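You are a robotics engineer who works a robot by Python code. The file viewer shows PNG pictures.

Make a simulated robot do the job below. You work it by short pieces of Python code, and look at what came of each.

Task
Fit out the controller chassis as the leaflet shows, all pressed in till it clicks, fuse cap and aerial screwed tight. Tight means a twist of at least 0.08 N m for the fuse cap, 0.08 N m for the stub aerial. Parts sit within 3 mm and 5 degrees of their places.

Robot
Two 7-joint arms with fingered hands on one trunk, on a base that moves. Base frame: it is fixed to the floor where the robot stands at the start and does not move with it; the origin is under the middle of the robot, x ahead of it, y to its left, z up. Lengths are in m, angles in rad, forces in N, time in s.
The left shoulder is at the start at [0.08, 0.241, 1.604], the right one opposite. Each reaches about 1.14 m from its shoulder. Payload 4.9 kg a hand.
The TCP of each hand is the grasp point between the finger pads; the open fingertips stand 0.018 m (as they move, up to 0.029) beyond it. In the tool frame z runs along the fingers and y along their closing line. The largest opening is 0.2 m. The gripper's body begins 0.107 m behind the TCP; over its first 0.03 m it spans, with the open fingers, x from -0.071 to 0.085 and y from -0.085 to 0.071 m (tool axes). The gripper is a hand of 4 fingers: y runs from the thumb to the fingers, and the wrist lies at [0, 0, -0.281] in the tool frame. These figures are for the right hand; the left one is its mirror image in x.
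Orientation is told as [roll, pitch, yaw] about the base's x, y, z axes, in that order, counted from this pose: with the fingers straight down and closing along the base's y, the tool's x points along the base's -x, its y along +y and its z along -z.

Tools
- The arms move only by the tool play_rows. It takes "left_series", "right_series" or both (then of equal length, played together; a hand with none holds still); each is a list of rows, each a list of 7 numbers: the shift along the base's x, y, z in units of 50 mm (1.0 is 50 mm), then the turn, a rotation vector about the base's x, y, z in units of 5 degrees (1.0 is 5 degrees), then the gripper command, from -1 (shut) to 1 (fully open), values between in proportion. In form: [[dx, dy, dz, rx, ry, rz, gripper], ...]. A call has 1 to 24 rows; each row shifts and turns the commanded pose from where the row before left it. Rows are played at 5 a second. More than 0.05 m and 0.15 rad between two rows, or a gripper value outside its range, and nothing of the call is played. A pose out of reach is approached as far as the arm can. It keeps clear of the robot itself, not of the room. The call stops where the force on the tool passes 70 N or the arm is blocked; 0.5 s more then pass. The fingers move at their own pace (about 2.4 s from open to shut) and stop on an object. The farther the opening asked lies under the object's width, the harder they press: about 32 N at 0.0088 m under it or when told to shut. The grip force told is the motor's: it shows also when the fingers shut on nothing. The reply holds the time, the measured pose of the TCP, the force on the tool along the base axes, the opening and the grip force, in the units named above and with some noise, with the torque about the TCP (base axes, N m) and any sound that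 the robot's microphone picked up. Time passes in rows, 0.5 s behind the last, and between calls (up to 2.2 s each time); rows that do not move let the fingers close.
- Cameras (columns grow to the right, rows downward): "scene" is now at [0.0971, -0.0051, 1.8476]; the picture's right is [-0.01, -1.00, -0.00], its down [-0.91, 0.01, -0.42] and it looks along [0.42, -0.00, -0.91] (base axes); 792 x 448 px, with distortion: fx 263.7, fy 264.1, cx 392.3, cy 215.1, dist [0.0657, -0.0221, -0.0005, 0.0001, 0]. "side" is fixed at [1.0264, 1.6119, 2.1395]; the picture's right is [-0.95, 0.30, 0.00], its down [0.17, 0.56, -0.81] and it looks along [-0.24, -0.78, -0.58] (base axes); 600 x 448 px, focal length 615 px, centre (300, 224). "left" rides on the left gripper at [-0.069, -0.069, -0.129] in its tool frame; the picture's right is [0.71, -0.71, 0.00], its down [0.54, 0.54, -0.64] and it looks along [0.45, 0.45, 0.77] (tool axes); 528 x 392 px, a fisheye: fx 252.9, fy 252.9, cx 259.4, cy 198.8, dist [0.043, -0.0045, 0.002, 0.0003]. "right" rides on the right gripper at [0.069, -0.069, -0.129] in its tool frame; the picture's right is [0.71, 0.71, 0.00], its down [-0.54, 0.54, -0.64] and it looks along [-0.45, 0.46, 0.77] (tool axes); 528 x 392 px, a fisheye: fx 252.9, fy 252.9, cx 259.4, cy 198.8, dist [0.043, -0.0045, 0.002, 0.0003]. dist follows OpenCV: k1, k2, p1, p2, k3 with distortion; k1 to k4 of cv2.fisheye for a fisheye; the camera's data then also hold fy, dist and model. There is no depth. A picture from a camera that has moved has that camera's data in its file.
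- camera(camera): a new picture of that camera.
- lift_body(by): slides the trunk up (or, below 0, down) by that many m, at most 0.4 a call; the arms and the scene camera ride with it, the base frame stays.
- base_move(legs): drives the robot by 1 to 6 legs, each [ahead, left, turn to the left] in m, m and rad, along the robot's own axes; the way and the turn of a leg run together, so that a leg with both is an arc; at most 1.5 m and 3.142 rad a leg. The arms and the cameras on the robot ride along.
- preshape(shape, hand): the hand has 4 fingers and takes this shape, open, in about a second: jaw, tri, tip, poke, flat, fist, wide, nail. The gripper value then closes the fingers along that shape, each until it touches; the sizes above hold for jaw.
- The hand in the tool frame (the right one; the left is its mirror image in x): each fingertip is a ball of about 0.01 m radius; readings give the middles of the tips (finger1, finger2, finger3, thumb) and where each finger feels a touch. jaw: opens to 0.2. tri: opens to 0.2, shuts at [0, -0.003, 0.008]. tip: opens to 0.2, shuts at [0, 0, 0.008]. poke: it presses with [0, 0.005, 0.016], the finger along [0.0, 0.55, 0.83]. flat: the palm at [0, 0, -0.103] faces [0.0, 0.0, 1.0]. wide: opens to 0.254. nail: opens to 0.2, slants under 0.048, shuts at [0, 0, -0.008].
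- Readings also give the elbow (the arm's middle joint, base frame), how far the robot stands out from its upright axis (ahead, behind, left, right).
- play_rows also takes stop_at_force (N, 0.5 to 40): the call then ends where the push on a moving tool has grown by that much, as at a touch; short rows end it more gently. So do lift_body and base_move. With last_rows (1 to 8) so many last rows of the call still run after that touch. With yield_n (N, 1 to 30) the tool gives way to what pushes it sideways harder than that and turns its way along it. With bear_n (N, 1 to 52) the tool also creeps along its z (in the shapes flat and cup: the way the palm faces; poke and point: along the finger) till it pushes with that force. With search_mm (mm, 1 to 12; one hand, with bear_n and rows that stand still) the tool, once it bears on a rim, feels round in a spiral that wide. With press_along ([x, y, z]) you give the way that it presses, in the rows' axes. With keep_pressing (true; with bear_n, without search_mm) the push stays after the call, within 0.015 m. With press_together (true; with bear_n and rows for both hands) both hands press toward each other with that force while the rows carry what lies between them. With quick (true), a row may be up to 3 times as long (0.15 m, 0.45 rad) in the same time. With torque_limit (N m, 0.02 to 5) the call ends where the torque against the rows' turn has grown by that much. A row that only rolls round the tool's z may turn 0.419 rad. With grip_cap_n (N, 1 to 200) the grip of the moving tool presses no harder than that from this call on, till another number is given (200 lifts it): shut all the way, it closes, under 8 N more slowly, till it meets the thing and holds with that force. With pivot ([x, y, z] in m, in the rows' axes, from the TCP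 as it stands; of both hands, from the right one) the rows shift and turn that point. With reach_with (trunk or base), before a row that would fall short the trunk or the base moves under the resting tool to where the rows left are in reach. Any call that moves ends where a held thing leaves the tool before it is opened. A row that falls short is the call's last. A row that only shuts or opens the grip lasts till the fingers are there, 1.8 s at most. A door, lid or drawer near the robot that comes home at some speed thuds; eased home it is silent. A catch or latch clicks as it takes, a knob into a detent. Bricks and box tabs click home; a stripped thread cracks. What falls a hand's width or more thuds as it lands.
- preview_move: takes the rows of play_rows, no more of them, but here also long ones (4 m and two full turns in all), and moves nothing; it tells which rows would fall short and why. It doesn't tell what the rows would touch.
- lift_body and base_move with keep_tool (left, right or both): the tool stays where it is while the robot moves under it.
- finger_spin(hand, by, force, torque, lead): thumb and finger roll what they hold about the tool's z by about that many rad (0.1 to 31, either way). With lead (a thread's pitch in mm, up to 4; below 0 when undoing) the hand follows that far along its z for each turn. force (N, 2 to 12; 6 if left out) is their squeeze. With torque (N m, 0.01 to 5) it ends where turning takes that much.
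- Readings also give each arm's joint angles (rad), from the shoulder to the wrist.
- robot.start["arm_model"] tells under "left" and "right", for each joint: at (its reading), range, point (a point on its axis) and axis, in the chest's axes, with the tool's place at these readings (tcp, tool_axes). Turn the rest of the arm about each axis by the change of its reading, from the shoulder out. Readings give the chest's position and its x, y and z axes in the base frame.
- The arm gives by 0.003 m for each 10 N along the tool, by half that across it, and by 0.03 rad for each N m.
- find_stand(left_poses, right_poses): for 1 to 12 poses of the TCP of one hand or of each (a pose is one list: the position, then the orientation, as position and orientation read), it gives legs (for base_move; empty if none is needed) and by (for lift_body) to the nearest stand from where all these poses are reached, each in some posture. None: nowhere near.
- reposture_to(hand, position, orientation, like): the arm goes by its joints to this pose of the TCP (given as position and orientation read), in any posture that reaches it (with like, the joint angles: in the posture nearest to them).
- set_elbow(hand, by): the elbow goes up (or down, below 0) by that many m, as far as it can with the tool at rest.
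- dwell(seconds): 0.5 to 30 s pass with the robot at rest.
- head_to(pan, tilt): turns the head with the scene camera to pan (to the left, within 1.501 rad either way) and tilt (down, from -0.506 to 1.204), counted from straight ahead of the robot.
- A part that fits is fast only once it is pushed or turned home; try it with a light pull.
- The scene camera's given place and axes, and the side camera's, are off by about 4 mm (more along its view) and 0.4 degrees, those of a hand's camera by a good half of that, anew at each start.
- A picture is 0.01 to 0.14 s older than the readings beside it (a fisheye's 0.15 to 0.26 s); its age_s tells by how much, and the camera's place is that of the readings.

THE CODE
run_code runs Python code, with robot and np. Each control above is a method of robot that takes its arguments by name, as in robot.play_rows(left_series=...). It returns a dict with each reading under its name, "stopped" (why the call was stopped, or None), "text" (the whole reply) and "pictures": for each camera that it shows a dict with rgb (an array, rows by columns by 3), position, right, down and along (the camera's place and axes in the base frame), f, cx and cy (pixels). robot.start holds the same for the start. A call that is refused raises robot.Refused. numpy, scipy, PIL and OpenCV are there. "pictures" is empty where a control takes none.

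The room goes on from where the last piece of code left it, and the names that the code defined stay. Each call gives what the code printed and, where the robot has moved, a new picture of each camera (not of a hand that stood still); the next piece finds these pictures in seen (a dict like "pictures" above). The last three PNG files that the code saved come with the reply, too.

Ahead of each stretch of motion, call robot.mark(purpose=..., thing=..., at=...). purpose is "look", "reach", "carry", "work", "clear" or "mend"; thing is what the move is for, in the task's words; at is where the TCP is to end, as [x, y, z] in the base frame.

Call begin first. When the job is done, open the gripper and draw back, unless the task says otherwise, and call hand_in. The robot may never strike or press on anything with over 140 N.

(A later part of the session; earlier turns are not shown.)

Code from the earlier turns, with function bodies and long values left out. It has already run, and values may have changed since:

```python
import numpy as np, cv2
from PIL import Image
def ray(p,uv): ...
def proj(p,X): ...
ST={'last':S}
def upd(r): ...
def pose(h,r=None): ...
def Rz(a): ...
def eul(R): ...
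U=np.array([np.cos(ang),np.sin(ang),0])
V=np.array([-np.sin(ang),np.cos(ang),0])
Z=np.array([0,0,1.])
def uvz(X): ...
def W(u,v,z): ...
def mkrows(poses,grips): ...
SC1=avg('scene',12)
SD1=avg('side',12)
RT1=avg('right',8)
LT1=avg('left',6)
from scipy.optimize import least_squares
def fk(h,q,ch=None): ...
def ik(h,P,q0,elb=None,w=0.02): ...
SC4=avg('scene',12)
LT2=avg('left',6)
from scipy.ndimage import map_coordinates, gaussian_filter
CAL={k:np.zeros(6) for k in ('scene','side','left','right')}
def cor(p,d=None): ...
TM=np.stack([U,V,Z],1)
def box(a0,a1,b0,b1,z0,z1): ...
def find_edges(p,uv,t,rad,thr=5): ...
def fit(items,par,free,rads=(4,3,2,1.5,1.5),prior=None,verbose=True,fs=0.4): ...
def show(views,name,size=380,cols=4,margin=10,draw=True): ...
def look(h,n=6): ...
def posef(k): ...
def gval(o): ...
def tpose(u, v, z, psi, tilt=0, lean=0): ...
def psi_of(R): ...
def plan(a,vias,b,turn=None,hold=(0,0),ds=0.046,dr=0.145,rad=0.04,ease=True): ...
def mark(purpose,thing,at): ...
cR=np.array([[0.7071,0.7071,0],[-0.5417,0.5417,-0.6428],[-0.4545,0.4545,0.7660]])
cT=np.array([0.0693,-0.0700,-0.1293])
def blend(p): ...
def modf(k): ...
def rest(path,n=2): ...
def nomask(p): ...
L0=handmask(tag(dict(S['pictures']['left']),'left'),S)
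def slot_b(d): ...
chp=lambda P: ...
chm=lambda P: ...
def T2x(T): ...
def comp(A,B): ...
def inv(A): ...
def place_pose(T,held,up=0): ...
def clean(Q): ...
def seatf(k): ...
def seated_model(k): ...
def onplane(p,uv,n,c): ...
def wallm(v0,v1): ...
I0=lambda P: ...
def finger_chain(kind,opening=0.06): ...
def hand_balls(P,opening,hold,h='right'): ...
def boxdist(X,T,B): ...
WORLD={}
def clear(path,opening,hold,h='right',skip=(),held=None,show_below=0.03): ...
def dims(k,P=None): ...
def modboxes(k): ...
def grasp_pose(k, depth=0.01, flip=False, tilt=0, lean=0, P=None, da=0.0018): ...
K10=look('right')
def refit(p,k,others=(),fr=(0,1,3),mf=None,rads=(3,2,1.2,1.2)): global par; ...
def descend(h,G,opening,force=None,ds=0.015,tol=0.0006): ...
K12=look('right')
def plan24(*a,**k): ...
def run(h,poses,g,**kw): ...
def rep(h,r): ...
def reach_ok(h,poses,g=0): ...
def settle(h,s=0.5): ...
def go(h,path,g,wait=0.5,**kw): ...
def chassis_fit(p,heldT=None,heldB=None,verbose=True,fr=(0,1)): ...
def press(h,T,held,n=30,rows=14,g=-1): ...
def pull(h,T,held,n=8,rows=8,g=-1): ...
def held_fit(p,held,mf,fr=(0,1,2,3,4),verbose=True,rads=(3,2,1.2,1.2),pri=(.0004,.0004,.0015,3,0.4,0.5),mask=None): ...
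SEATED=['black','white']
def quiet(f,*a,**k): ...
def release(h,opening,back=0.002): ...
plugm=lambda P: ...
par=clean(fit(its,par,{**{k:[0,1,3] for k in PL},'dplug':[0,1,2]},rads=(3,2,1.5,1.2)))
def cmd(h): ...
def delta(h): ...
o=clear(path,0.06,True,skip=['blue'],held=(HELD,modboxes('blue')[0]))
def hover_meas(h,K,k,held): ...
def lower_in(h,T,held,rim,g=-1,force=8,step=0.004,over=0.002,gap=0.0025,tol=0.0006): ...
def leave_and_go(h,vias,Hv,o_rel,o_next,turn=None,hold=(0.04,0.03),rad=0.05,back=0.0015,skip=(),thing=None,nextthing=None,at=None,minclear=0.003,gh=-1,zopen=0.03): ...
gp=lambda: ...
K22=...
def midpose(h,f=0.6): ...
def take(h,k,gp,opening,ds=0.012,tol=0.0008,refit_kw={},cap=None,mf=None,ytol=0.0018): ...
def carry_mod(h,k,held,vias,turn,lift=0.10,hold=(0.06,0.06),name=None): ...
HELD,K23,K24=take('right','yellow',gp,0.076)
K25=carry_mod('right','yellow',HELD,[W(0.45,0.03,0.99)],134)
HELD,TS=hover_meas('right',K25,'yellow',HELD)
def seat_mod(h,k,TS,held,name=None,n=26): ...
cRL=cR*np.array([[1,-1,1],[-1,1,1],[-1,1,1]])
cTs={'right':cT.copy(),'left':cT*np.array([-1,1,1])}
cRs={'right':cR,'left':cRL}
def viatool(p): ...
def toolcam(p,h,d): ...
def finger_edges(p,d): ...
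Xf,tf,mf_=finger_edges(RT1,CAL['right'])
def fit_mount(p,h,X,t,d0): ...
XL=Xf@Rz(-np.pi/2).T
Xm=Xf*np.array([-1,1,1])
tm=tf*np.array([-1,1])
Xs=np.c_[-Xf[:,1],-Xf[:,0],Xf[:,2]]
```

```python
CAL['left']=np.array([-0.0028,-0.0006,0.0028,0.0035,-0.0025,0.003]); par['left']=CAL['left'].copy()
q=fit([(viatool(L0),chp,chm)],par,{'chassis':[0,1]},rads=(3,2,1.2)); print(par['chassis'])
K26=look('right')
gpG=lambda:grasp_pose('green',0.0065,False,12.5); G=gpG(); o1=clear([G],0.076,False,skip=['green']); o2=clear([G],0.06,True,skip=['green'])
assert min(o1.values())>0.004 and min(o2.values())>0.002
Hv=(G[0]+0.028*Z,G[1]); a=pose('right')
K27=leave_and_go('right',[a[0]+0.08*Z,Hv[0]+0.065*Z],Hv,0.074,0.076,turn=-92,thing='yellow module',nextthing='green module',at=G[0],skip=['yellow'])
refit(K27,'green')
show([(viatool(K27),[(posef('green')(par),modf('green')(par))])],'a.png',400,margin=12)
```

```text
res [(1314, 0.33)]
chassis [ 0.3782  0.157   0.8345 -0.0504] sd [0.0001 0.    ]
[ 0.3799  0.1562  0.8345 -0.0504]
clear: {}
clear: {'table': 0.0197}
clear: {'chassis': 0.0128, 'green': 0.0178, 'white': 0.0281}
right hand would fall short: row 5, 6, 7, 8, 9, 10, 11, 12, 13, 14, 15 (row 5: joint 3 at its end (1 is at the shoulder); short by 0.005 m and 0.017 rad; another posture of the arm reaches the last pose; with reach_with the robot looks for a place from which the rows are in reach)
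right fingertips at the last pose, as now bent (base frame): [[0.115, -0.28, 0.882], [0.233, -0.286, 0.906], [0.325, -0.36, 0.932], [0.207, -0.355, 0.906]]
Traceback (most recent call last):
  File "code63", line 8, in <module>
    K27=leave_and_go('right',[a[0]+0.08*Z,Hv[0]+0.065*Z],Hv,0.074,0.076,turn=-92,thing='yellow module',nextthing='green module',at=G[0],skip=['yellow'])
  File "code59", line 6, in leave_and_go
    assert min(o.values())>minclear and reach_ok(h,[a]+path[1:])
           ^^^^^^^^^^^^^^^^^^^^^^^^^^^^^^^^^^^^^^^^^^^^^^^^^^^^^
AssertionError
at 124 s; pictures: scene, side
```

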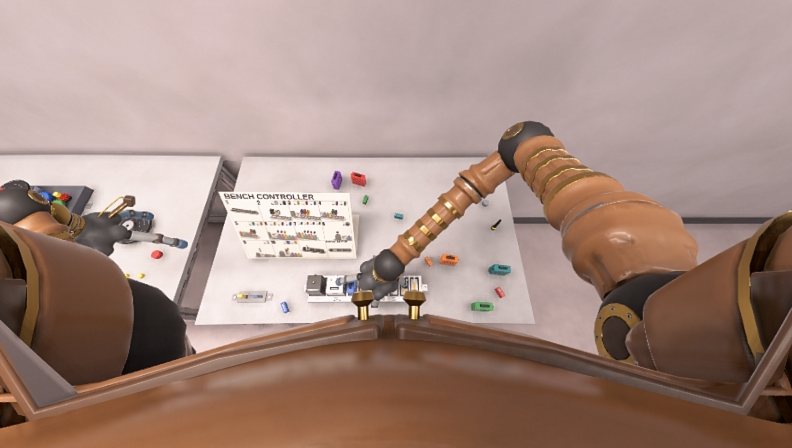

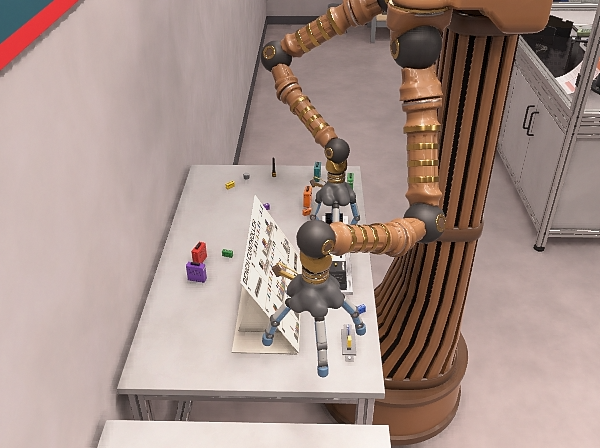

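```python
q0=np.array(ST['last']['right_joint angles']); a=pose('right'); UP=(a[0]+0.09*Z,a[1])
qs,err,pts=ik('right',UP,q0); print(qs.round(2),uvz(pts[3]))
for dz in (0.07,):
  GH=(G[0]+dz*Z,G[1])
  for e,g0 in [(W(-0.1,-0.3,1.3),[-0.3,-0.8,-0.2,2.1,0,-1.2,-1.5]),(W(-0.1,-0.15,1.3),[0.3,-0.8,-0.2,2.1,0,-1.2,-1.5]),(W(0.0,-0.45,1.3),[-0.8,-0.9,0.2,2.1,0,-1.2,-1.5]),(W(0.3,-0.55,1.35),[1.5,1.0,-2.4,2.1,0.5,-1.2,-0.5])]:
    q,err,pts=ik('right',GH,np.array(g0),e); print(q.round(2),round(err,4),uvz(pts[3]).round(2))
    print('    ',[ (uvz(fk('right',qs+(q-qs)*t_)[0]).round(2).tolist()) for t_ in (0.2,0.4,0.6,0.8)])
# elbow circle at the lifted pose
for e in (W(0.5,-0.25,1.25),W(0.35,-0.25,1.18),W(0.2,-0.25,1.15),W(0.05,-0.2,1.2)):
    qs,err,pts=ik('right',UP,qs,e); print(qs.round(2),round(err,4),uvz(pts[3]).round(2))
```

```text
[ 0.23  1.23 -2.36  2.23  0.61 -1.07 -0.77] [ 0.6106 -0.2117  1.4278]
[-0.36 -1.07  0.26  2.41  0.18 -1.15 -1.32] 0.0 [-0.14 -0.3   1.35]
     [[0.26, 0.41, 1.19], [0.33, 0.48, 1.34], [0.46, 0.39, 1.27], [0.46, 0.15, 1.06]]
[ 0.08 -0.98  0.21  2.41  0.22 -1.23 -1.75] 0.0 [-0.15 -0.14  1.32]
     [[0.32, 0.4, 1.18], [0.43, 0.45, 1.34], [0.59, 0.31, 1.28], [0.56, 0.07, 1.08]]
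[-0.72 -1.15  0.26  2.41  0.11 -1.1  -0.93] 0.0001 [-0.08 -0.42  1.39]
     [[0.22, 0.42, 1.19], [0.24, 0.49, 1.34], [0.34, 0.43, 1.26], [0.35, 0.18, 1.04]]
[ 1.87  1.17 -2.57  2.35  0.66 -1.3  -0.69] 0.0493 [ 0.11 -0.54  1.4 ]
     [[0.44, 0.06, 0.98], [0.46, -0.04, 0.98], [0.45, -0.13, 0.97], [0.41, -0.2, 0.97]]
[ 0.61  0.86 -2.27  2.23  0.55 -1.37 -1.24] 0.0 [ 0.49 -0.31  1.29]
[ 1.07  0.54 -2.37  2.23  0.4  -1.58 -1.65] 0.0 [ 0.33 -0.32  1.21]
[ 1.42  0.41 -2.57  2.23  0.29 -1.66 -1.86] 0.0 [ 0.25 -0.29  1.18]
[ 1.42  0.41 -2.57  2.23  0.29 -1.66 -1.87] 0.0001 [ 0.25 -0.29  1.18]
at 124 s; pictures: none, as the robot has not moved
```

```python
a=(cmd('right')[0],pose('right')[1])
def pvt(h,path):
    t=robot.preview_move(**{h+'_series':mkrows(path,0)})['text']; return t.split('\n')[0][:170]
for via in ([W(0.55,0.0,1.0)],[W(0.62,-0.1,1.02)],[W(0.55,0.0,1.08),W(0.6,-0.25,1.08)],[W(0.5,0.0,1.12),W(0.45,-0.45,1.12)],[W(0.5,-0.1,1.0),W(0.45,-0.5,1.0)]):
    path=plan24(a,[a[0]+0.08*Z]+via+[Hv[0]+0.065*Z],Hv,turn=-92,hold=(0.04,0.03)); print(pvt('right',path))
# joint-straight swings that start further out
for Pw in [(W(0.58,-0.05,1.02),tpose(0,0,0,45,0)[1]),(W(0.62,-0.15,1.0),tpose(0,0,0,30,0)[1])]:
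    for e in (W(0.45,-0.35,1.3),W(0.3,-0.3,1.18),W(0.22,-0.2,1.15)):
        qs,err,pts=ik('right',Pw,np.array([1.0,0.5,-1.8,1.9,0.5,-1.6,-1.2]),e)
        q,err2,pts2=ik('right',(G[0]+0.1*Z,G[1]),np.array([-0.3,-0.8,-0.2,2.1,0,-1.2,-1.5]),W(-0.1,-0.3,1.3))
        print(qs.round(2),uvz(pts[3]).round(2),[ (uvz(fk('right',qs+(q-qs)*t_)[0]).round(2).tolist()) for t_ in (0.25,0.5,0.75)])
```

```text
right hand would fall short: row 11, 12, 13, 14, 15, 16, 17 (row 11: joint 3 at its end (1 is at the shoulder); short by 0.035 m and 0.087 rad; another posture of the arm
right hand would fall short: row 14, 15, 16, 17, 18 (row 14: joint 3 at its end (1 is at the shoulder); short by 0.027 m and 0.07 rad; another posture of the arm reaches 
right hand would fall short: row 17, 18, 19, 20, 21, 22 (row 17: joint 1, 3 at its end (1 is at the shoulder); short by 0.007 m and 0.017 rad; another posture of the arm 
right hand would fall short: row 10, 19, 20, 21, 22, 23 (row 10: joint 4 at its end (1 is at the shoulder); short by 0.025 m and 0.035 rad; another posture of the arm rea
right hand would fall short: row 18, 19, 20, 21, 22, 23 (row 18: joint 1, 3 at its end (1 is at the shoulder); short by 0.033 m and 0.052 rad; another posture of the arm 
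[ 1.06  0.89 -2.    2.12  0.79 -1.62 -1.15] [ 0.4  -0.43  1.31] [[0.62, 0.23, 1.19], [0.6, 0.26, 1.22], [0.48, 0.11, 1.06]]
[ 1.37  0.42 -1.92  2.12  0.43 -1.93 -1.6 ] [ 0.28 -0.31  1.19] [[0.63, 0.14, 1.13], [0.57, 0.18, 1.12], [0.42, 0.06, 1.01]]
[ 1.68  0.2  -2.07  2.12  0.2  -2.01 -1.86] [ 0.23 -0.23  1.16] [[0.64, 0.11, 1.12], [0.56, 0.16, 1.1], [0.4, 0.05, 1.0]]
[ 1.25  0.9  -1.98  2.02  0.81 -1.56 -1.17] [ 0.35 -0.46  1.32] [[0.69, 0.16, 1.17], [0.65, 0.22, 1.2], [0.5, 0.09, 1.05]]
[ 1.53  0.4  -1.83  2.02  0.41 -1.89 -1.64] [ 0.25 -0.31  1.19] [[0.69, 0.06, 1.1], [0.6, 0.13, 1.09], [0.43, 0.03, 0.99]]
[ 1.87  0.13 -1.95  2.02  0.14 -1.97 -1.94] [ 0.23 -0.2   1.16] [[0.68, 0.02, 1.08], [0.58, 0.11, 1.06], [0.39, 0.02, 0.98]]
at 124 s; pictures: scene, side
```

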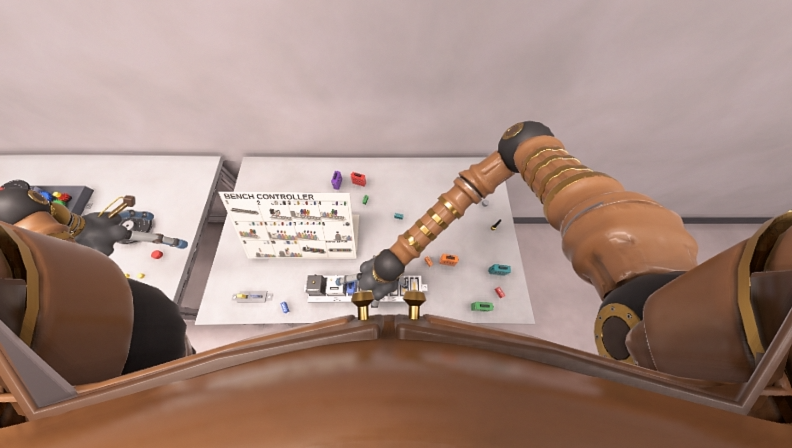

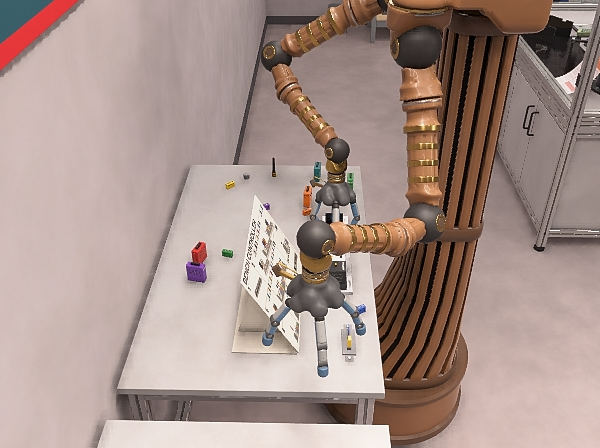

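```python
def segdist(p,a,b):
    t=np.clip((p-a)@(b-a)/max((b-a)@(b-a),1e-9),0,1); return np.linalg.norm(p-a-t*(b-a))
def follow(h,path,q):
    for P in path: q,err,pts=ik(h,P,q)
    return q,err,pts
for s_ in [(0.58,-0.25,1.02),(0.55,-0.40,1.02),(0.62,-0.35,1.02)]:
    Ps=tpose(*s_,20,0); qs,err,pts=follow('right',plan(a,[a[0]+0.08*Z],Ps,turn=-70)[::2]+[Ps],q0); print(s_,qs.round(2),round(err,3),uvz(pts[3]).round(2))
    for e_ in [(0.45,-0.30,1.02),(0.33,-0.24,1.0)]:
      for eb in (W(-0.1,-0.15,1.3),W(-0.05,-0.3,1.3)):
        Pe=(W(*e_),G[1]); q,err2,pts2=ik('right',Pe,np.array([0.2,-0.6,-0.0,2.1,0,-1.2,-1.5]),eb)
        tr=[fk('right',qs+(q-qs)*t_)[:2] for t_ in np.linspace(0,1,9)]
        print('    ',e_,q.round(2),uvz(pts2[3]).round(2),'dev %.2f'%max(segdist(p,Ps[0],Pe[0]) for p,R in tr),'mid',uvz(tr[4][0]).round(2),'zmin %.2f'%min(hand_balls(P,0.08,False)[0][:,2].min() for P in tr))
```

```text
(0.58, -0.25, 1.02) [ 1.02  1.62 -2.44  2.12  1.07 -0.82 -0.63] 0.0 [ 0.46 -0.52  1.6 ]
     (0.45, -0.3, 1.02) [-0.14 -0.58  0.51  2.4   0.32 -1.65 -1.73] [-0.01 -0.2   1.21] dev 0.66 mid [0.74 0.24 1.42] zmin 1.00
     (0.45, -0.3, 1.02) [-0.54 -0.75  0.68  2.4   0.42 -1.54 -1.43] [-0.02 -0.32  1.25] dev 0.71 mid [0.67 0.32 1.44] zmin 1.00
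     (0.33, -0.24, 1.0) [ 0.07 -0.93  0.26  2.51  0.25 -1.38 -1.75] [-0.13 -0.14  1.31] dev 0.65 mid [0.7  0.26 1.41] zmin 0.98
     (0.33, -0.24, 1.0) [-0.38 -1.05  0.33  2.51  0.24 -1.28 -1.33] [-0.13 -0.3   1.35] dev 0.72 mid [0.61 0.35 1.41] zmin 0.98
(0.55, -0.4, 1.02) [ 1.21  1.74 -2.56  2.03  1.19 -0.62 -0.98] 0.0 [ 0.38 -0.56  1.65]
     (0.45, -0.3, 1.02) [-0.14 -0.58  0.51  2.4   0.32 -1.65 -1.73] [-0.01 -0.2   1.21] dev 0.74 mid [0.77 0.22 1.43] zmin 1.00
     (0.45, -0.3, 1.02) [-0.54 -0.75  0.68  2.4   0.42 -1.54 -1.43] [-0.02 -0.32  1.25] dev 0.78 mid [0.7  0.31 1.45] zmin 1.00
     (0.33, -0.24, 1.0) [ 0.07 -0.93  0.26  2.51  0.25 -1.38 -1.75] [-0.13 -0.14  1.31] dev 0.74 mid [0.73 0.24 1.41] zmin 0.98
     (0.33, -0.24, 1.0) [-0.38 -1.05  0.33  2.51  0.24 -1.28 -1.33] [-0.13 -0.3   1.35] dev 0.78 mid [0.64 0.34 1.42] zmin 0.98
(0.62, -0.35, 1.02) [ 1.02  1.74 -2.54  1.95  1.32 -0.61 -0.94] 0.0 [ 0.46 -0.52  1.65]
     (0.45, -0.3, 1.02) [-0.14 -0.58  0.51  2.4   0.32 -1.65 -1.73] [-0.01 -0.2   1.21] dev 0.75 mid [0.74 0.27 1.42] zmin 1.00
     (0.45, -0.3, 1.02) [-0.54 -0.75  0.68  2.4   0.42 -1.54 -1.43] [-0.02 -0.32  1.25] dev 0.80 mid [0.66 0.36 1.43] zmin 1.00
     (0.33, -0.24, 1.0) [ 0.07 -0.93  0.26  2.51  0.25 -1.38 -1.75] [-0.13 -0.14  1.31] dev 0.73 mid [0.7  0.29 1.4 ] zmin 0.98
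     (0.33, -0.24, 1.0) [-0.38 -1.05  0.33  2.51  0.24 -1.28 -1.33] [-0.13 -0.3   1.35] dev 0.79 mid [0.6  0.38 1.41] zmin 0.98
at 124 s; pictures: none, as the robot has not moved
```

```python
a=pose('right'); WAIT=tpose(0.59,-0.18,0.99,0,0)
K27=leave_and_go('right',[a[0]+0.09*Z],WAIT,0.074,0.076,turn=-90,hold=(0.04,0.0),thing='yellow module',nextthing='green module',at=WAIT[0],skip=['yellow'])
qs=np.array(ST['last']['right_joint angles'])
for e_ in [(0.50,-0.20,0.99),(0.42,-0.22,0.99)]:
    Pe=(W(*e_),G[1]); q,err2,pts2=ik('right',Pe,np.array([0.2,-0.4,-0.0,2.1,0,-1.2,-1.5]),W(-0.05,-0.2,1.25))
    tr=[fk('right',qs+(q-qs)*t_)[:2] for t_ in np.linspace(0,1,9)]
    print('    ',e_,q.round(2),uvz(pts2[3]).round(2),'dev %.2f'%max(segdist(p,WAIT[0],Pe[0]) for p,R in tr),'mid',uvz(tr[4][0]).round(2))
```

```text
clear: {'chassis': 0.0128, 'white': 0.0281}
t 125.6 uvz [0.3818 0.1523 0.8988] psi 89.5 z [ 0.006  0.216 -0.976] F [-0.7 -0.1  0. ] mean None T [-0.   -0.02  0.  ] open 0.0738 grip 0.1
t 129.4 uvz [ 0.5887 -0.1811  0.9928] psi 0.3 z [ 0.008  0.006 -1.   ] F [ 0.1 -0.1  0.3] mean None T [-0.03 -0.01  0.  ] open 0.0765 grip 0.1
   err [-0.0012 -0.0011  0.0028] q [1.035, 1.377, -2.304, 2.089, 0.969, -1.066, -0.279] elbow [ 0.45 -0.51  1.49]
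     (0.5, -0.2, 0.99) [-0.23 -0.5   0.27  2.32  0.12 -1.62 -1.5 ] [ 0.03 -0.21  1.19] dev 0.57 mid [0.73 0.25 1.34]
     (0.42, -0.22, 0.99) [-0.13 -0.71  0.25  2.42  0.16 -1.51 -1.55] [-0.05 -0.2   1.24] dev 0.57 mid [0.71 0.25 1.34]
at 130 s; pictures: scene, right, side
```

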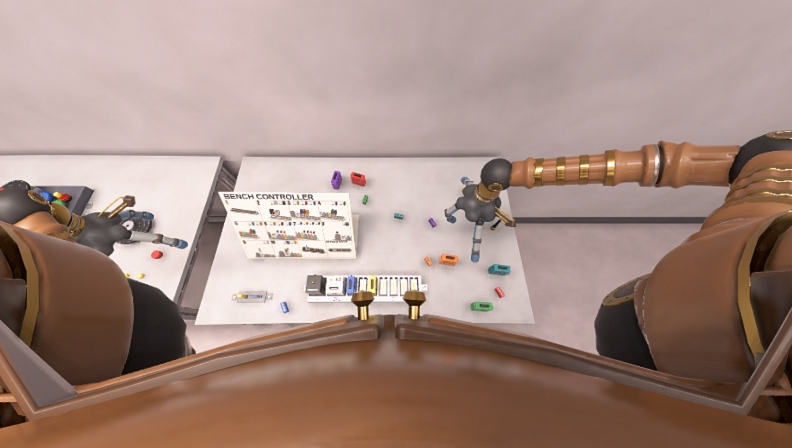

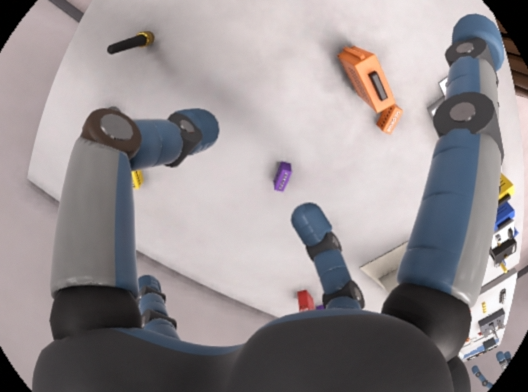

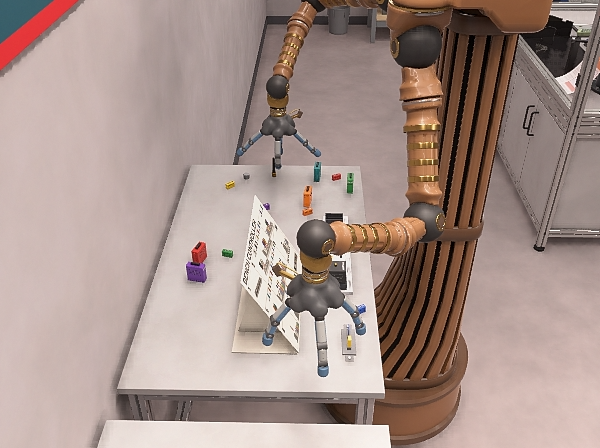

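```python
mark('reach','green module',WAIT[0])
r=upd(robot.set_elbow(hand='right',by=-0.335)); rep('right',r); qs=np.array(r['right_joint angles']); print(qs,uvz(r['right_elbow']))
for e_ in [(0.55,-0.19,0.99),(0.50,-0.20,0.99),(0.42,-0.22,0.99)]:
  for q1 in (0.3,-0.2):
    Pe=(W(*e_),G[1]); q,err2,pts2=ik('right',Pe,np.array([q1,-0.4,-q1,2.1,0,-1.6,-1.5]))
    tr=[fk('right',qs+(q-qs)*t_)[:2] for t_ in np.linspace(0,1,9)]
    print('    ',e_,q.round(2),uvz(pts2[3]).round(2),'dev %.2f'%max(segdist(p,WAIT[0],Pe[0]) for p,R in tr),'mid',uvz(tr[4][0]).round(2),'zmin %.2f'%min(hand_balls(P,0.08,False)[0][:,2].min() for P in tr))
```

```text
t 133.4 uvz [ 0.5887 -0.1808  0.9932] psi 0.4 z [ 0.001 -0.002 -1.   ] F [ 0.6  0.6 -0.2] mean None T [-0.01 -0.03  0.01] open 0.0768 grip 0.1
   | right hand out of reach, approached as far as the arm can: row 1
[ 1.836  0.374 -2.035  2.086  0.353 -1.888 -1.225] [ 0.2029 -0.3107  1.1797]
     (0.55, -0.19, 0.99) [ 0.33 -0.35 -0.15  2.25 -0.02 -1.68 -1.72] [ 0.09 -0.11  1.17] dev 0.18 mid [ 0.71 -0.1   1.1 ] zmin 0.97
     (0.55, -0.19, 0.99) [-0.18 -0.36  0.23  2.25  0.08 -1.68 -1.53] [ 0.08 -0.18  1.17] dev 0.20 mid [ 0.7  -0.05  1.1 ] zmin 0.97
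     (0.5, -0.2, 0.99) [ 0.32 -0.47 -0.08  2.32  0.01 -1.64 -1.77] [ 0.04 -0.1   1.19] dev 0.19 mid [ 0.7  -0.09  1.11] zmin 0.97
     (0.5, -0.2, 0.99) [-0.16 -0.49  0.23  2.32  0.11 -1.63 -1.53] [ 0.03 -0.19  1.19] dev 0.21 mid [ 0.69 -0.03  1.11] zmin 0.97
     (0.42, -0.22, 0.99) [ 0.29 -0.66  0.06  2.42  0.1  -1.55 -1.84] [-0.03 -0.09  1.23] dev 0.21 mid [ 0.7  -0.06  1.12] zmin 0.97
     (0.42, -0.22, 0.99) [-0.13 -0.7   0.25  2.42  0.17 -1.52 -1.56] [-0.05 -0.2   1.24] dev 0.24 mid [0.67 0.   1.11] zmin 0.97
at 133 s; pictures: scene, side
```

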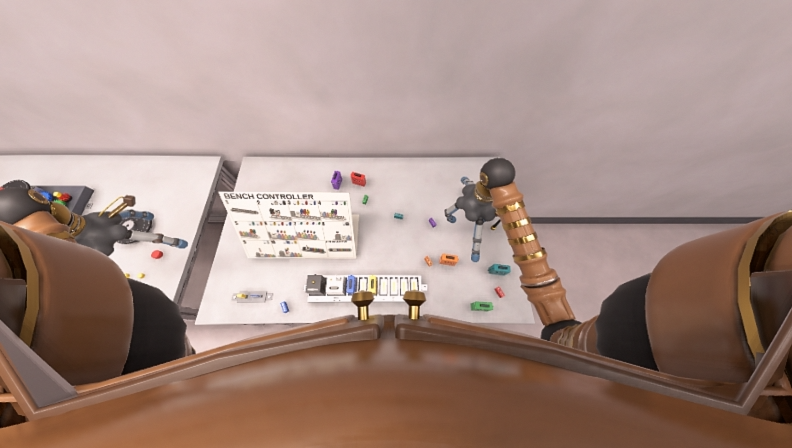

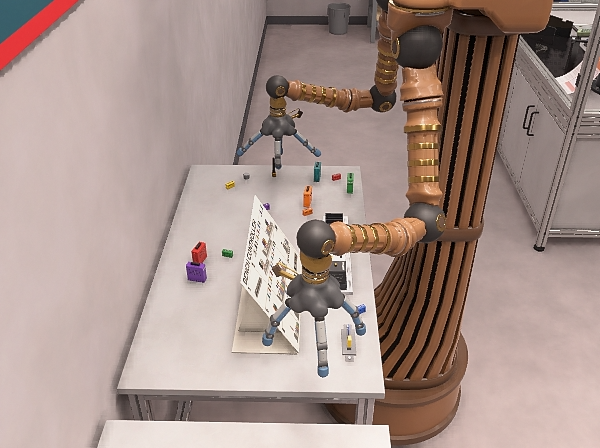

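```python
Pe=(W(0.52,-0.21,0.99),G[1]); mark('reach','green module',G[0])
r=upd(robot.reposture_to(hand='right',position=Pe[0].tolist(),orientation=eul(Pe[1]).tolist(),like=[0.3,-0.42,-0.08,2.29,0.0,-1.66,-1.75])); rep('right',r); print(r['right_joint angles'],uvz(r['right_elbow']))
a=(cmd('right')[0],pose('right')[1]); path=plan24(a,[Hv[0]+0.07*Z],Hv,rad=0.06); o=clear(path,0.076,False); assert min(o.values())>0.005
K28=go('right',path,gval(0.076)); refit(K28,'green')
show([(viatool(K28),[(posef('green')(par),modf('green')(par))])],'a.png',400,margin=12)
```

```text
Traceback (most recent call last):
  File "code69", line 3, in <module>
    r=upd(robot.reposture_to(hand='right',position=Pe[0].tolist(),orientation=eul(Pe[1]).tolist(),like=[0.3,-0.42,-0.08,2.29,0.0,-1.66,-1.75])); rep('right',r); print(r['right_joint angles'],uvz(r['right_elbow']))
          ~~~~~~~~~~~~~~~~~~^^^^^^^^^^^^^^^^^^^^^^^^^^^^^^^^^^^^^^^^^^^^^^^^^^^^^^^^^^^^^^^^^^^^^^^^^^^^^^^^^^^^^^^^^^^^^^^^^^^^^^^^^^^^^^^^^^
Refused: it found no way there; nothing moved
at 133 s; pictures: scene, side
```

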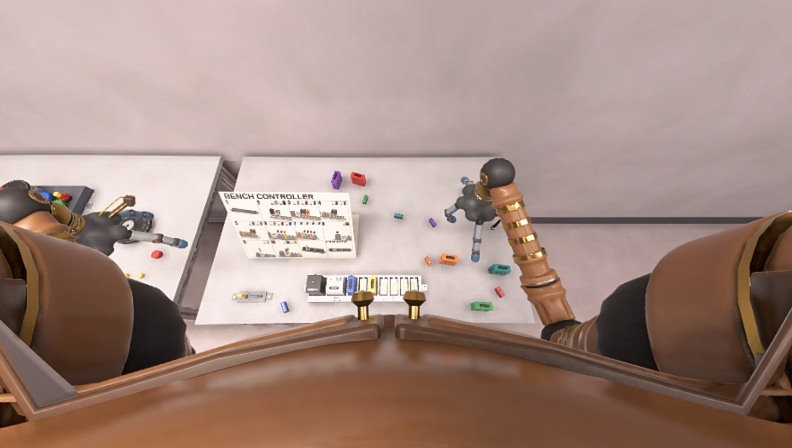

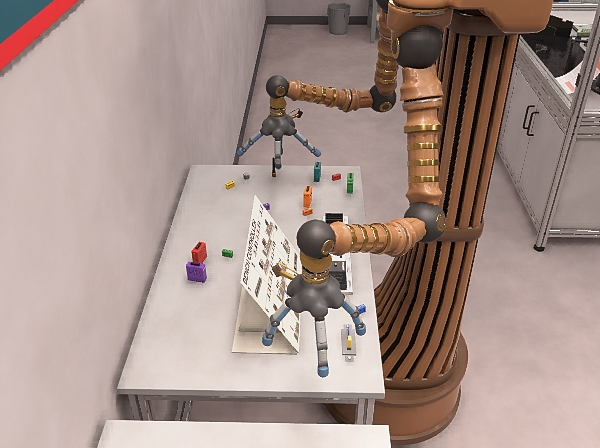

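```python
C=[]
for e_ in [(0.59,-0.18,0.99),(0.59,-0.22,1.0),(0.58,-0.28,1.0),(0.62,-0.25,1.02),(0.55,-0.3,1.0),(0.55,-0.4,1.02)]:
  for q1 in (0.6,0.2,-0.2):
    Pe=(W(*e_),G[1]); q,err2,pts2=ik('right',Pe,np.array([q1,-0.2,-q1,2.1,0,-1.7,-1.5]))
    tr=[fk('right',qs+(q-qs)*t_)[:2] for t_ in np.linspace(0,1,9)]; dev=max(segdist(p,WAIT[0],Pe[0]) for p,R in tr)
    print('    ',e_,q.round(2),uvz(pts2[3]).round(2),'dev %.2f'%dev,'mid',uvz(tr[4][0]).round(2)); C.append((dev,Pe,q))
```

```text
(0.59, -0.18, 0.99) [ 0.62 -0.29 -0.43  2.17 -0.08 -1.7  -1.76] [ 0.14 -0.09  1.16] dev 0.16 mid [ 0.71 -0.13  1.09]
     (0.59, -0.18, 0.99) [ 0.23 -0.26 -0.11  2.17 -0.01 -1.7  -1.64] [ 0.13 -0.13  1.16] dev 0.18 mid [ 0.72 -0.11  1.09]
     (0.59, -0.18, 0.99) [-0.18 -0.26  0.22  2.17  0.05 -1.7  -1.53] [ 0.13 -0.18  1.16] dev 0.20 mid [ 0.72 -0.07  1.1 ]
     (0.59, -0.22, 1.0) [ 0.67 -0.26 -0.38  2.18 -0.04 -1.73 -1.84] [ 0.15 -0.09  1.16] dev 0.16 mid [ 0.71 -0.16  1.09]
     (0.59, -0.22, 1.0) [ 0.27 -0.24 -0.05  2.18  0.03 -1.73 -1.73] [ 0.14 -0.13  1.16] dev 0.17 mid [ 0.72 -0.13  1.1 ]
     (0.59, -0.22, 1.0) [-0.14 -0.25  0.29  2.18  0.09 -1.73 -1.62] [ 0.13 -0.18  1.16] dev 0.19 mid [ 0.72 -0.1   1.1 ]
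     (0.58, -0.28, 1.0) [ 0.73 -0.23 -0.29  2.17  0.02 -1.75 -1.97] [ 0.16 -0.1   1.16] dev 0.16 mid [ 0.71 -0.19  1.09]
     (0.58, -0.28, 1.0) [ 0.33 -0.22  0.04  2.17  0.08 -1.74 -1.87] [ 0.15 -0.14  1.16] dev 0.17 mid [ 0.72 -0.17  1.1 ]
     (0.58, -0.28, 1.0) [-0.09 -0.24  0.39  2.17  0.15 -1.73 -1.77] [ 0.13 -0.18  1.16] dev 0.18 mid [ 0.72 -0.13  1.1 ]
     (0.62, -0.25, 1.02) [ 0.72 -0.15 -0.4   2.15  0.   -1.8  -1.84] [ 0.19 -0.12  1.16] dev 0.13 mid [ 0.71 -0.18  1.09]
     (0.62, -0.25, 1.02) [ 0.31 -0.14 -0.04  2.15  0.05 -1.8  -1.78] [ 0.18 -0.15  1.16] dev 0.15 mid [ 0.72 -0.17  1.1 ]
     (0.62, -0.25, 1.02) [-0.11 -0.15  0.34  2.15  0.09 -1.79 -1.71] [ 0.18 -0.17  1.16] dev 0.18 mid [ 0.73 -0.14  1.11]
     (0.55, -0.3, 1.0) [ 0.75 -0.27 -0.22  2.21  0.05 -1.75 -2.05] [ 0.15 -0.09  1.16] dev 0.16 mid [ 0.71 -0.2   1.1 ]
     (0.55, -0.3, 1.0) [ 0.34 -0.27  0.11  2.21  0.11 -1.74 -1.93] [ 0.13 -0.13  1.16] dev 0.17 mid [ 0.72 -0.17  1.1 ]
     (0.55, -0.3, 1.0) [-0.07 -0.3   0.44  2.21  0.19 -1.72 -1.8 ] [ 0.11 -0.18  1.17] dev 0.18 mid [ 0.72 -0.13  1.1 ]
     (0.55, -0.4, 1.02) [ 0.9  -0.12 -0.17  2.13  0.12 -1.84 -2.21] [ 0.2  -0.14  1.16] dev 0.15 mid [ 0.7  -0.28  1.09]
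     (0.55, -0.4, 1.02) [ 0.49 -0.12  0.2   2.13  0.16 -1.83 -2.15] [ 0.18 -0.15  1.16] dev 0.17 mid [ 0.71 -0.26  1.1 ]
     (0.55, -0.4, 1.02) [ 0.05 -0.15  0.6   2.13  0.21 -1.82 -2.08] [ 0.17 -0.17  1.16] dev 0.18 mid [ 0.72 -0.23  1.11]
at 133 s; pictures: none, as the robot has not moved
```

```python
for i in (10,4,11,8,17):
    dev,Pe,q=C[i]
    try:
        r=upd(robot.reposture_to(hand='right',position=Pe[0].tolist(),orientation=eul(Pe[1]).tolist(),like=q.tolist())); rep('right',r); print(i,r['right_joint angles'],uvz(r['right_elbow'])); break
    except robot.Refused as e: print(i,e)
a=(cmd('right')[0],pose('right')[1]); path=plan24(a,[Hv[0]+0.08*Z],Hv,rad=0.06); o=clear(path,0.076,False); print(pvt('right',path))
```

```text
t 139.0 uvz [ 0.6198 -0.2492  1.0198] psi -2.4 z [ 0.218 -0.003 -0.976] F [-0.4 -0.  -0.1] mean None T [-0.02  0.02  0.  ] open 0.0768 grip 0.1
10 [0.38, -0.152, -0.105, 2.161, 0.042, -1.796, -1.785] [ 0.1777 -0.1429  1.1559]
clear: {'green': 0.0178}
every row is in reach
at 139 s; pictures: scene, right, side
```

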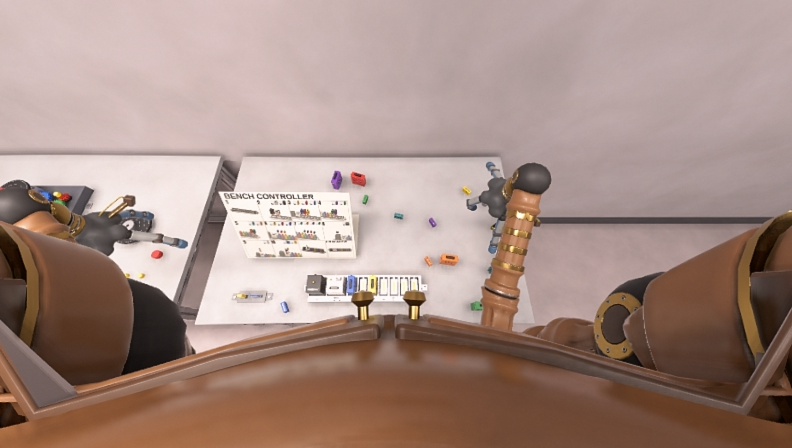

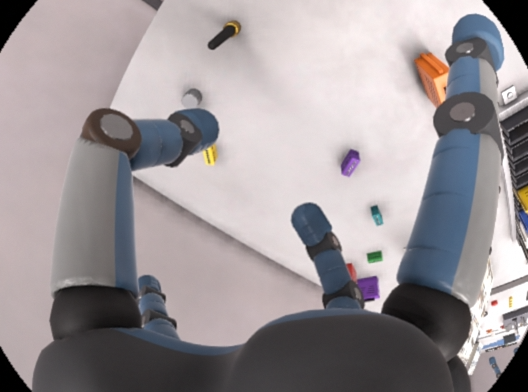

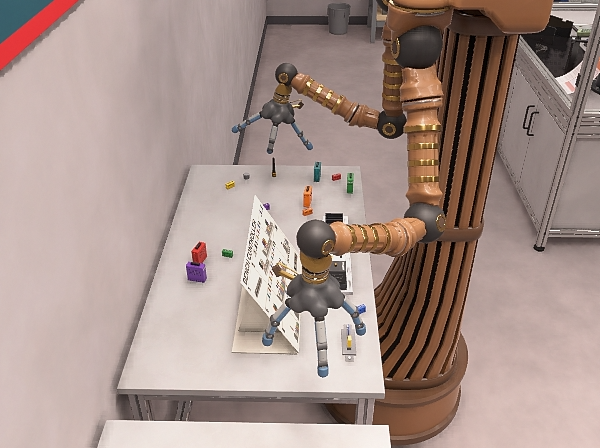

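```python
K28a=settle('right') if False else look('right')
mark('reach','green module',G[0])
K28=go('right',path,gval(0.076)); refit(K28,'green')
WORLD['leafback']=((W(0.59,0.438,0.8226),TM),[box(-0.09,0.105,-0.21,0.21,0,0.012),box(0.04,0.09,-0.21,0.21,0,0.2),box(0.04,0.065,-0.21,0.21,0,0.265)])
for flip in (True,False):
  for tilt in (12.5,):
    Gr=grasp_pose('red',0.0065,flip,tilt); print('flip',flip,'psi',psi_of(Gr[1])); clear([Gr],0.076,False,'left',skip=['red']); clear([Gr],0.06,True,'left',skip=['red'])
for flip in (True,False):
    Gp=grasp_pose('purple',0.0065,flip,16); print('purple flip',flip,'psi',psi_of(Gp[1])); clear([Gp],0.076,False,'left',skip=['purple','red']); clear([Gp],0.06,True,'left',skip=['purple','red'])
```

```text
t 142.1 uvz [ 0.3083 -0.2334  0.9126] psi -2.3 z [ 0.216 -0.013 -0.976] F [ 0.3  0.4 -0.4] mean None T [ 0.02 -0.03  0.02] open 0.0768 grip 0.0
   err [-0.0012 -0.0002  0.0003] q [0.18, -0.937, 0.171, 2.304, 0.197, -1.164, -1.847] elbow [-0.13 -0.11  1.31]
green [  0.3113  -0.2311   0.825  -92.3754] -> [  0.3099  -0.2316   0.825  -93.2402] [(245, 0.26)]
flip True psi -17.59253785939856
clear: {'wall': -0.0014, 'purple': 0.0147, 'leafback': 0.0177}
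clear: {'table': 0.0197, 'purple': 0.0209, 'wall': 0.028}
flip False psi 162.4074621406014
clear: {'wall': -0.0014, 'purple': 0.0147, 'leafback': 0.0177}
clear: {'table': 0.0197, 'purple': 0.0209, 'wall': 0.028}
purple flip True psi -101.4045267022012
clear: {'table': 0.0227}
clear: {'table': 0.0129}
purple flip False psi 78.59547329779878
clear: {'table': 0.0227}
clear: {'table': 0.0129}
at 143 s; pictures: scene, right, side
```

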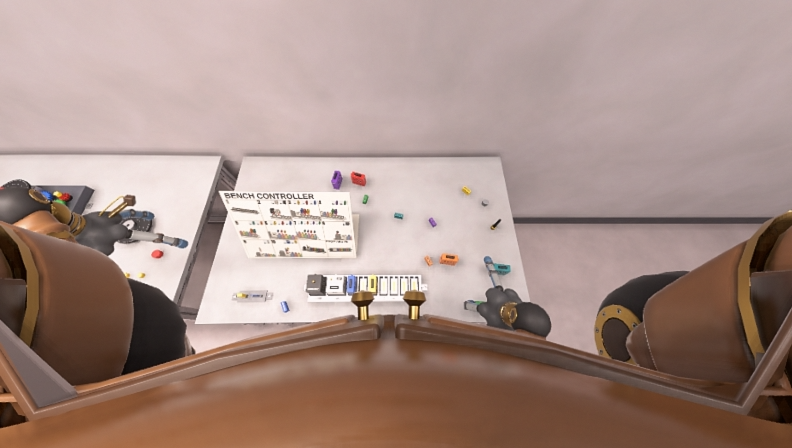

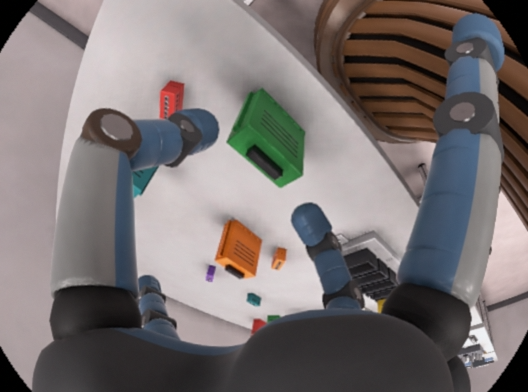

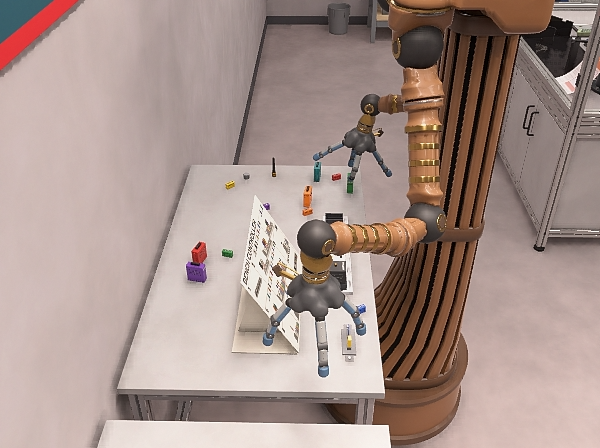

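```python
def wall_img(p,u,v0,v1,z0,z1,res=0.0015):
    c=cor(viatool(p) if 'tool' in p else p); gx,gy=np.meshgrid(np.arange(v0,v1,res),np.arange(z0,z1,res))
    X=u*U+gx.reshape(-1,1)*V+gy.reshape(-1,1)*Z; uv=proj(c,X).reshape(*gx.shape,2).astype(np.float32)
    im=cv2.remap(p['rgb'].astype(np.float32).mean(2),uv[...,0],uv[...,1],cv2.INTER_LINEAR); ok=cv2.remap((~cv2.dilate(p['mask'].astype(np.uint8),np.ones((9,9),np.uint8)).astype(bool)).astype(np.float32) if p.get('mask') is not None else np.ones(p['rgb'].shape[:2],np.float32),uv[...,0],uv[...,1],cv2.INTER_LINEAR)>0.99
    ok&=((X-c['position'])@c['along']>0).reshape(gx.shape)
    L=np.log(im+1)*ok; g=lambda A,s:gaussian_filter(A,s)/np.maximum(gaussian_filter(ok.astype(float),s),1e-3)
    return g(L,1.5)-g(L,8),cv2.erode(ok.astype(np.uint8),np.ones((9,9),np.uint8))>0
tiles=[]
for A_,B_,box_ in ((K10,K12,(-0.5,0.1,0.85,1.05)),(K22,K12,(-0.4,0.2,0.85,1.05)),(K22,K10,(-0.4,0.2,0.85,1.05)),(K22,K23,(-0.4,0.4,0.85,1.05))):
    out=[]
    for u in np.arange(0.980,1.016,0.003):
        (a_,oa),(b_,ob)=wall_img(A_,u,*box_),wall_img(B_,u,*box_); m=oa&ob
        out.append(np.corrcoef(a_[m],b_[m])[0,1] if m.sum()>200 else np.nan)
    print(m.sum(),np.round(out,2))
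print(np.arange(0.980,1.016,0.003))
for p in (K10,K12,K22):
    a_,oa=wall_img(p,0.998,-0.5,0.3,0.80,1.05); tiles.append(np.clip(128+a_*oa*6000,0,255)[::-1])
Image.fromarray(np.vstack(tiles).astype(np.uint8)).save('a.png')
```

```text
2353 [0.87 0.78 0.63 0.5  0.4  0.26 0.25 0.26 0.25 0.26 0.28 0.31 0.3 ]
0 [nan nan nan nan nan nan nan nan nan nan nan nan nan]
0 [0.77 0.89  nan  nan  nan  nan  nan  nan  nan  nan  nan  nan  nan]
5271 [0.63 0.57 0.55 0.5  0.45 0.44 0.38 0.32 0.27 0.25 0.17 0.16 0.15]
[0.98  0.983 0.986 0.989 0.992 0.995 0.998 1.001 1.004 1.007 1.01  1.013 1.016]
at 143 s; pictures: a.png
```

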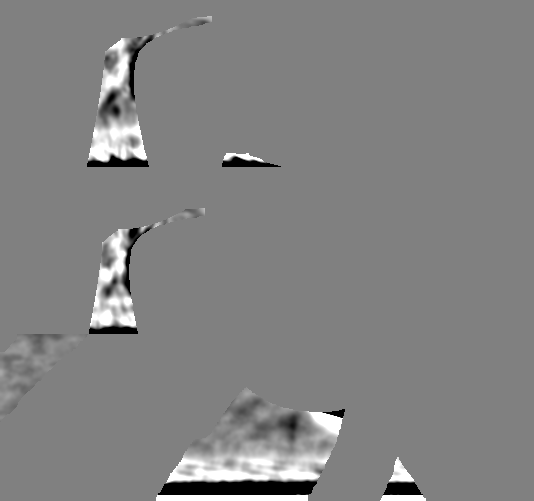

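```python
def skew(G,k,deg):
    o,R=posef(k)(par); piv=o+R@np.array([dims(k)[0]/2+0.0036+0.008,0,0]); M=Rz(np.radians(deg)); return piv+M@(G[0]-piv),M@G[1]
gpR=lambda:skew(grasp_pose('red',0.0065,True,12.5),'red',-3.5)
G=gpR(); clear([G],0.076,False,'left',skip=['red']); clear([G],0.06,True,'left',skip=['red'])
HvR=(G[0]+0.03*Z-0.005*U,G[1]); a=(cmd('left')[0],pose('left')[1])
path=plan24(a,[W(0.50,0.79,1.16),W(0.80,0.40,1.17),W(0.826,0.25,1.10)],HvR,rad=0.07,hold=(0,0.08)); o=clear(path,0.076,False,'left'); print(pvt('left',path))
Hh=comp(inv(G),posef('red')(par)); Hs=place_pose(seatf('red')(par),Hh,0.0293)
path2=plan24(G,[G[0]+0.10*Z-0.005*U,W(0.80,0.03,0.985),W(0.46,0.0,0.985),Hs[0]+0.06*Z],Hs,turn=-72,hold=(0.06,0.06),rad=0.07); o=clear(path2,0.06,True,'left',skip=['red'],held=(Hh,modboxes('red')[0]))
sub=lambda p,n:[p[int(round(i))] for i in np.linspace(0,len(p)-1,n)]
print(pvt('left',sub(path,10)+sub(path2,13)+[place_pose(seatf('red')(par),Hh,0)]))
clear([place_pose(seatf('red')(par),Hh,-0.003)],0.06,True,'left',skip=['red']); print(len(path),len(path2))
```

```text
clear: {'wall': 0.0038, 'purple': 0.0151, 'leafback': 0.0182}
clear: {'table': 0.0197, 'purple': 0.0213}
clear: {'wall': 0.0088, 'leafback': 0.0104, 'red': 0.0185, 'purple': 0.0294}
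left hand would fall short: row 1, 2, 3 (row 1: joint 1, 6 at its end (1 is at the shoulder); short by 0.011 m and 0.0 rad; another posture of the arm reaches the last po
clear: {'chassis': 0.008, 'yellow': 0.0097, 'blue': 0.0146, 'table': 0.0197, 'purple': 0.0213}
left hand would fall short: row 1, 2 (row 1: joint 1, 6 at its end (1 is at the shoulder); short by 0.056 m and 0.035 rad; another posture of the arm reaches the last pos
clear: {'white': -0.0005, 'chassis': 0.0001, 'blue': 0.0135, 'black': 0.015, 'yellow': 0.0169}
23 22
at 143 s; pictures: scene, side
```

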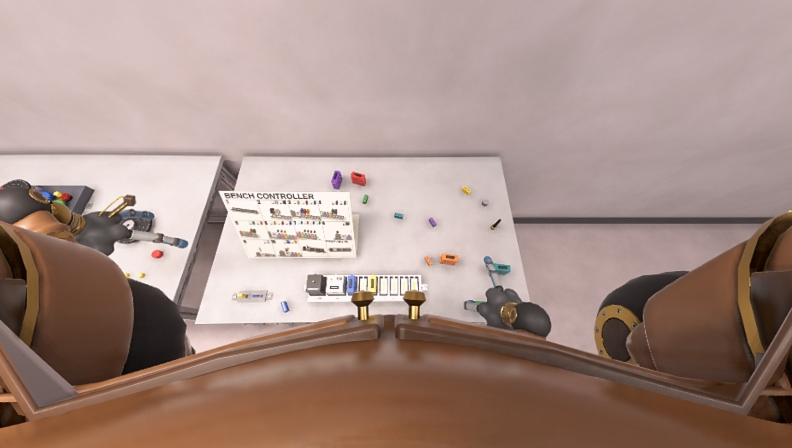

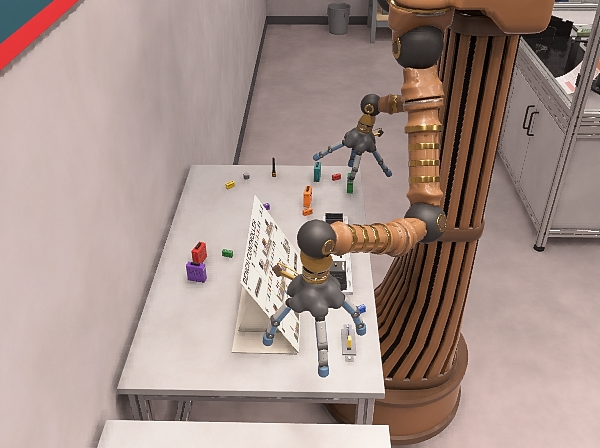

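```python
for v1 in ([W(0.60,0.78,1.12),W(0.72,0.62,1.16)],[W(0.58,0.76,1.13),W(0.70,0.58,1.16)],[W(0.47,0.68,1.11),W(0.58,0.55,1.165)]):
    path=plan24(a,v1+[W(0.80,0.40,1.16),W(0.829,0.25,1.10)],HvR,rad=0.07,hold=(0,0.08)); o=clear(path,0.11,False,'left'); print(pvt('left',path))
    print('   whole:',pvt('left',sub(path,12)+sub(path2,12)+[place_pose(seatf('red')(par),Hh,0)]))
```

```text
clear: {'wall': 0.0088, 'leafback': 0.0115, 'purple': 0.0178, 'leaflet': 0.0271}
every row is in reach
   whole: every row is in reach
clear: {'wall': 0.0088, 'leafback': 0.0115, 'purple': 0.0178}
every row is in reach
   whole: every row is in reach
clear: {'wall': 0.0088, 'leafback': 0.0115, 'purple': 0.0178, 'leaflet': 0.0289}
left hand would fall short: row 1, 2, 3, 4, 5, 6, 7 (row 1: joint 1, 6 at its end (1 is at the shoulder); short by 0.017 m and 0.017 rad; another posture of the arm reach
   whole: left hand would fall short: row 1, 2, 3, 4, 5, 6 (row 1: joint 1, 6 at its end (1 is at the shoulder); short by 0.062 m and 0.035 rad; another posture of the arm reaches
at 143 s; pictures: scene, side
```

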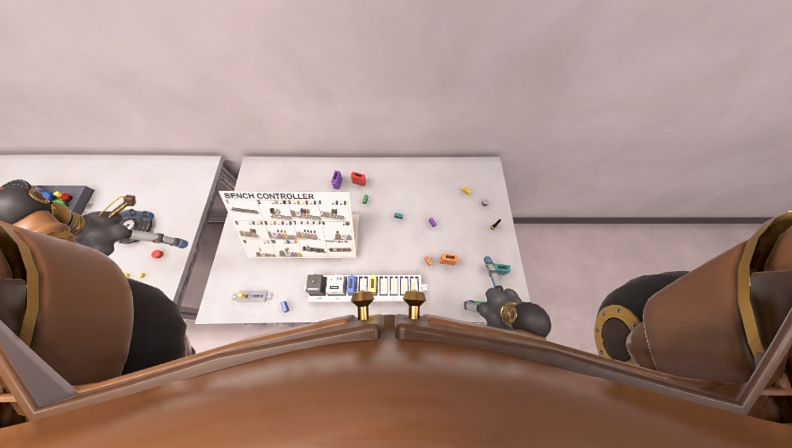

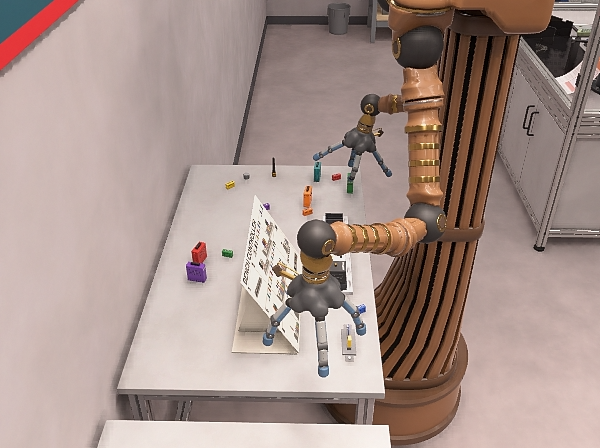

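```python
mark('reach','red module',G[0])
r=upd(robot.preshape(shape='tip',hand='left'))
a=(cmd('left')[0],pose('left')[1])
path=plan24(a,[W(0.58,0.76,1.135),W(0.70,0.58,1.165),W(0.80,0.40,1.16),W(0.823,0.25,1.10)],HvR,rad=0.07,hold=(0,0.08)); o=clear(path,0.09,False,'left'); assert min(o.values())>0.005
M1=go('left',path,gval(0.076)); delta('left')
print(ST['last']['left_contact_force'],ST['last'].get('left_touch'))
refit(M1,'red'); refit(M1,'purple'); refit(M1,'p_green',mf=plugm)
show([(viatool(M1),[(posef(k)(par),(plugm if k[:2]=='p_' else modf(k))(par))]) for k in ('red','purple','p_green')],'a.png',450,margin=12)
```

```text
clear: {'wall': 0.0088, 'leafback': 0.0094, 'red': 0.0229, 'purple': 0.0242}
t 148.4 uvz [0.8338 0.2375 0.9164] psi -21.3 z [-0.204  0.076 -0.976] F [-0.   0.1 -0.2] mean None T [ 0.02 -0.02  0.03] open 0.0751 grip 0.1
   err [-0.      0.0017  0.0022] q [0.344, 0.979, -1.576, 0.901, 1.147, -1.421, 1.822] elbow [0.56 0.41 1.36]
   delta [-0.4  1.1  2.1] rot [-0.018  0.005  0.002]
[0.0, -0.3, -0.9] None
red [ 0.8389  0.2342  0.825  72.4075] -> [ 0.8395  0.2337  0.825  71.5721] [(200, 0.42)]
purple [  0.8332   0.3291   0.825  -11.4045] -> [  0.8347   0.3275   0.825  -12.8464] [(186, 0.53)]
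p_green [  0.749    0.2031   0.8226 -15.0832] -> [  0.7514   0.2026   0.8226 -17.907 ] [(24, 0.12)]
at 149 s; pictures: scene, left, side, a.png
```

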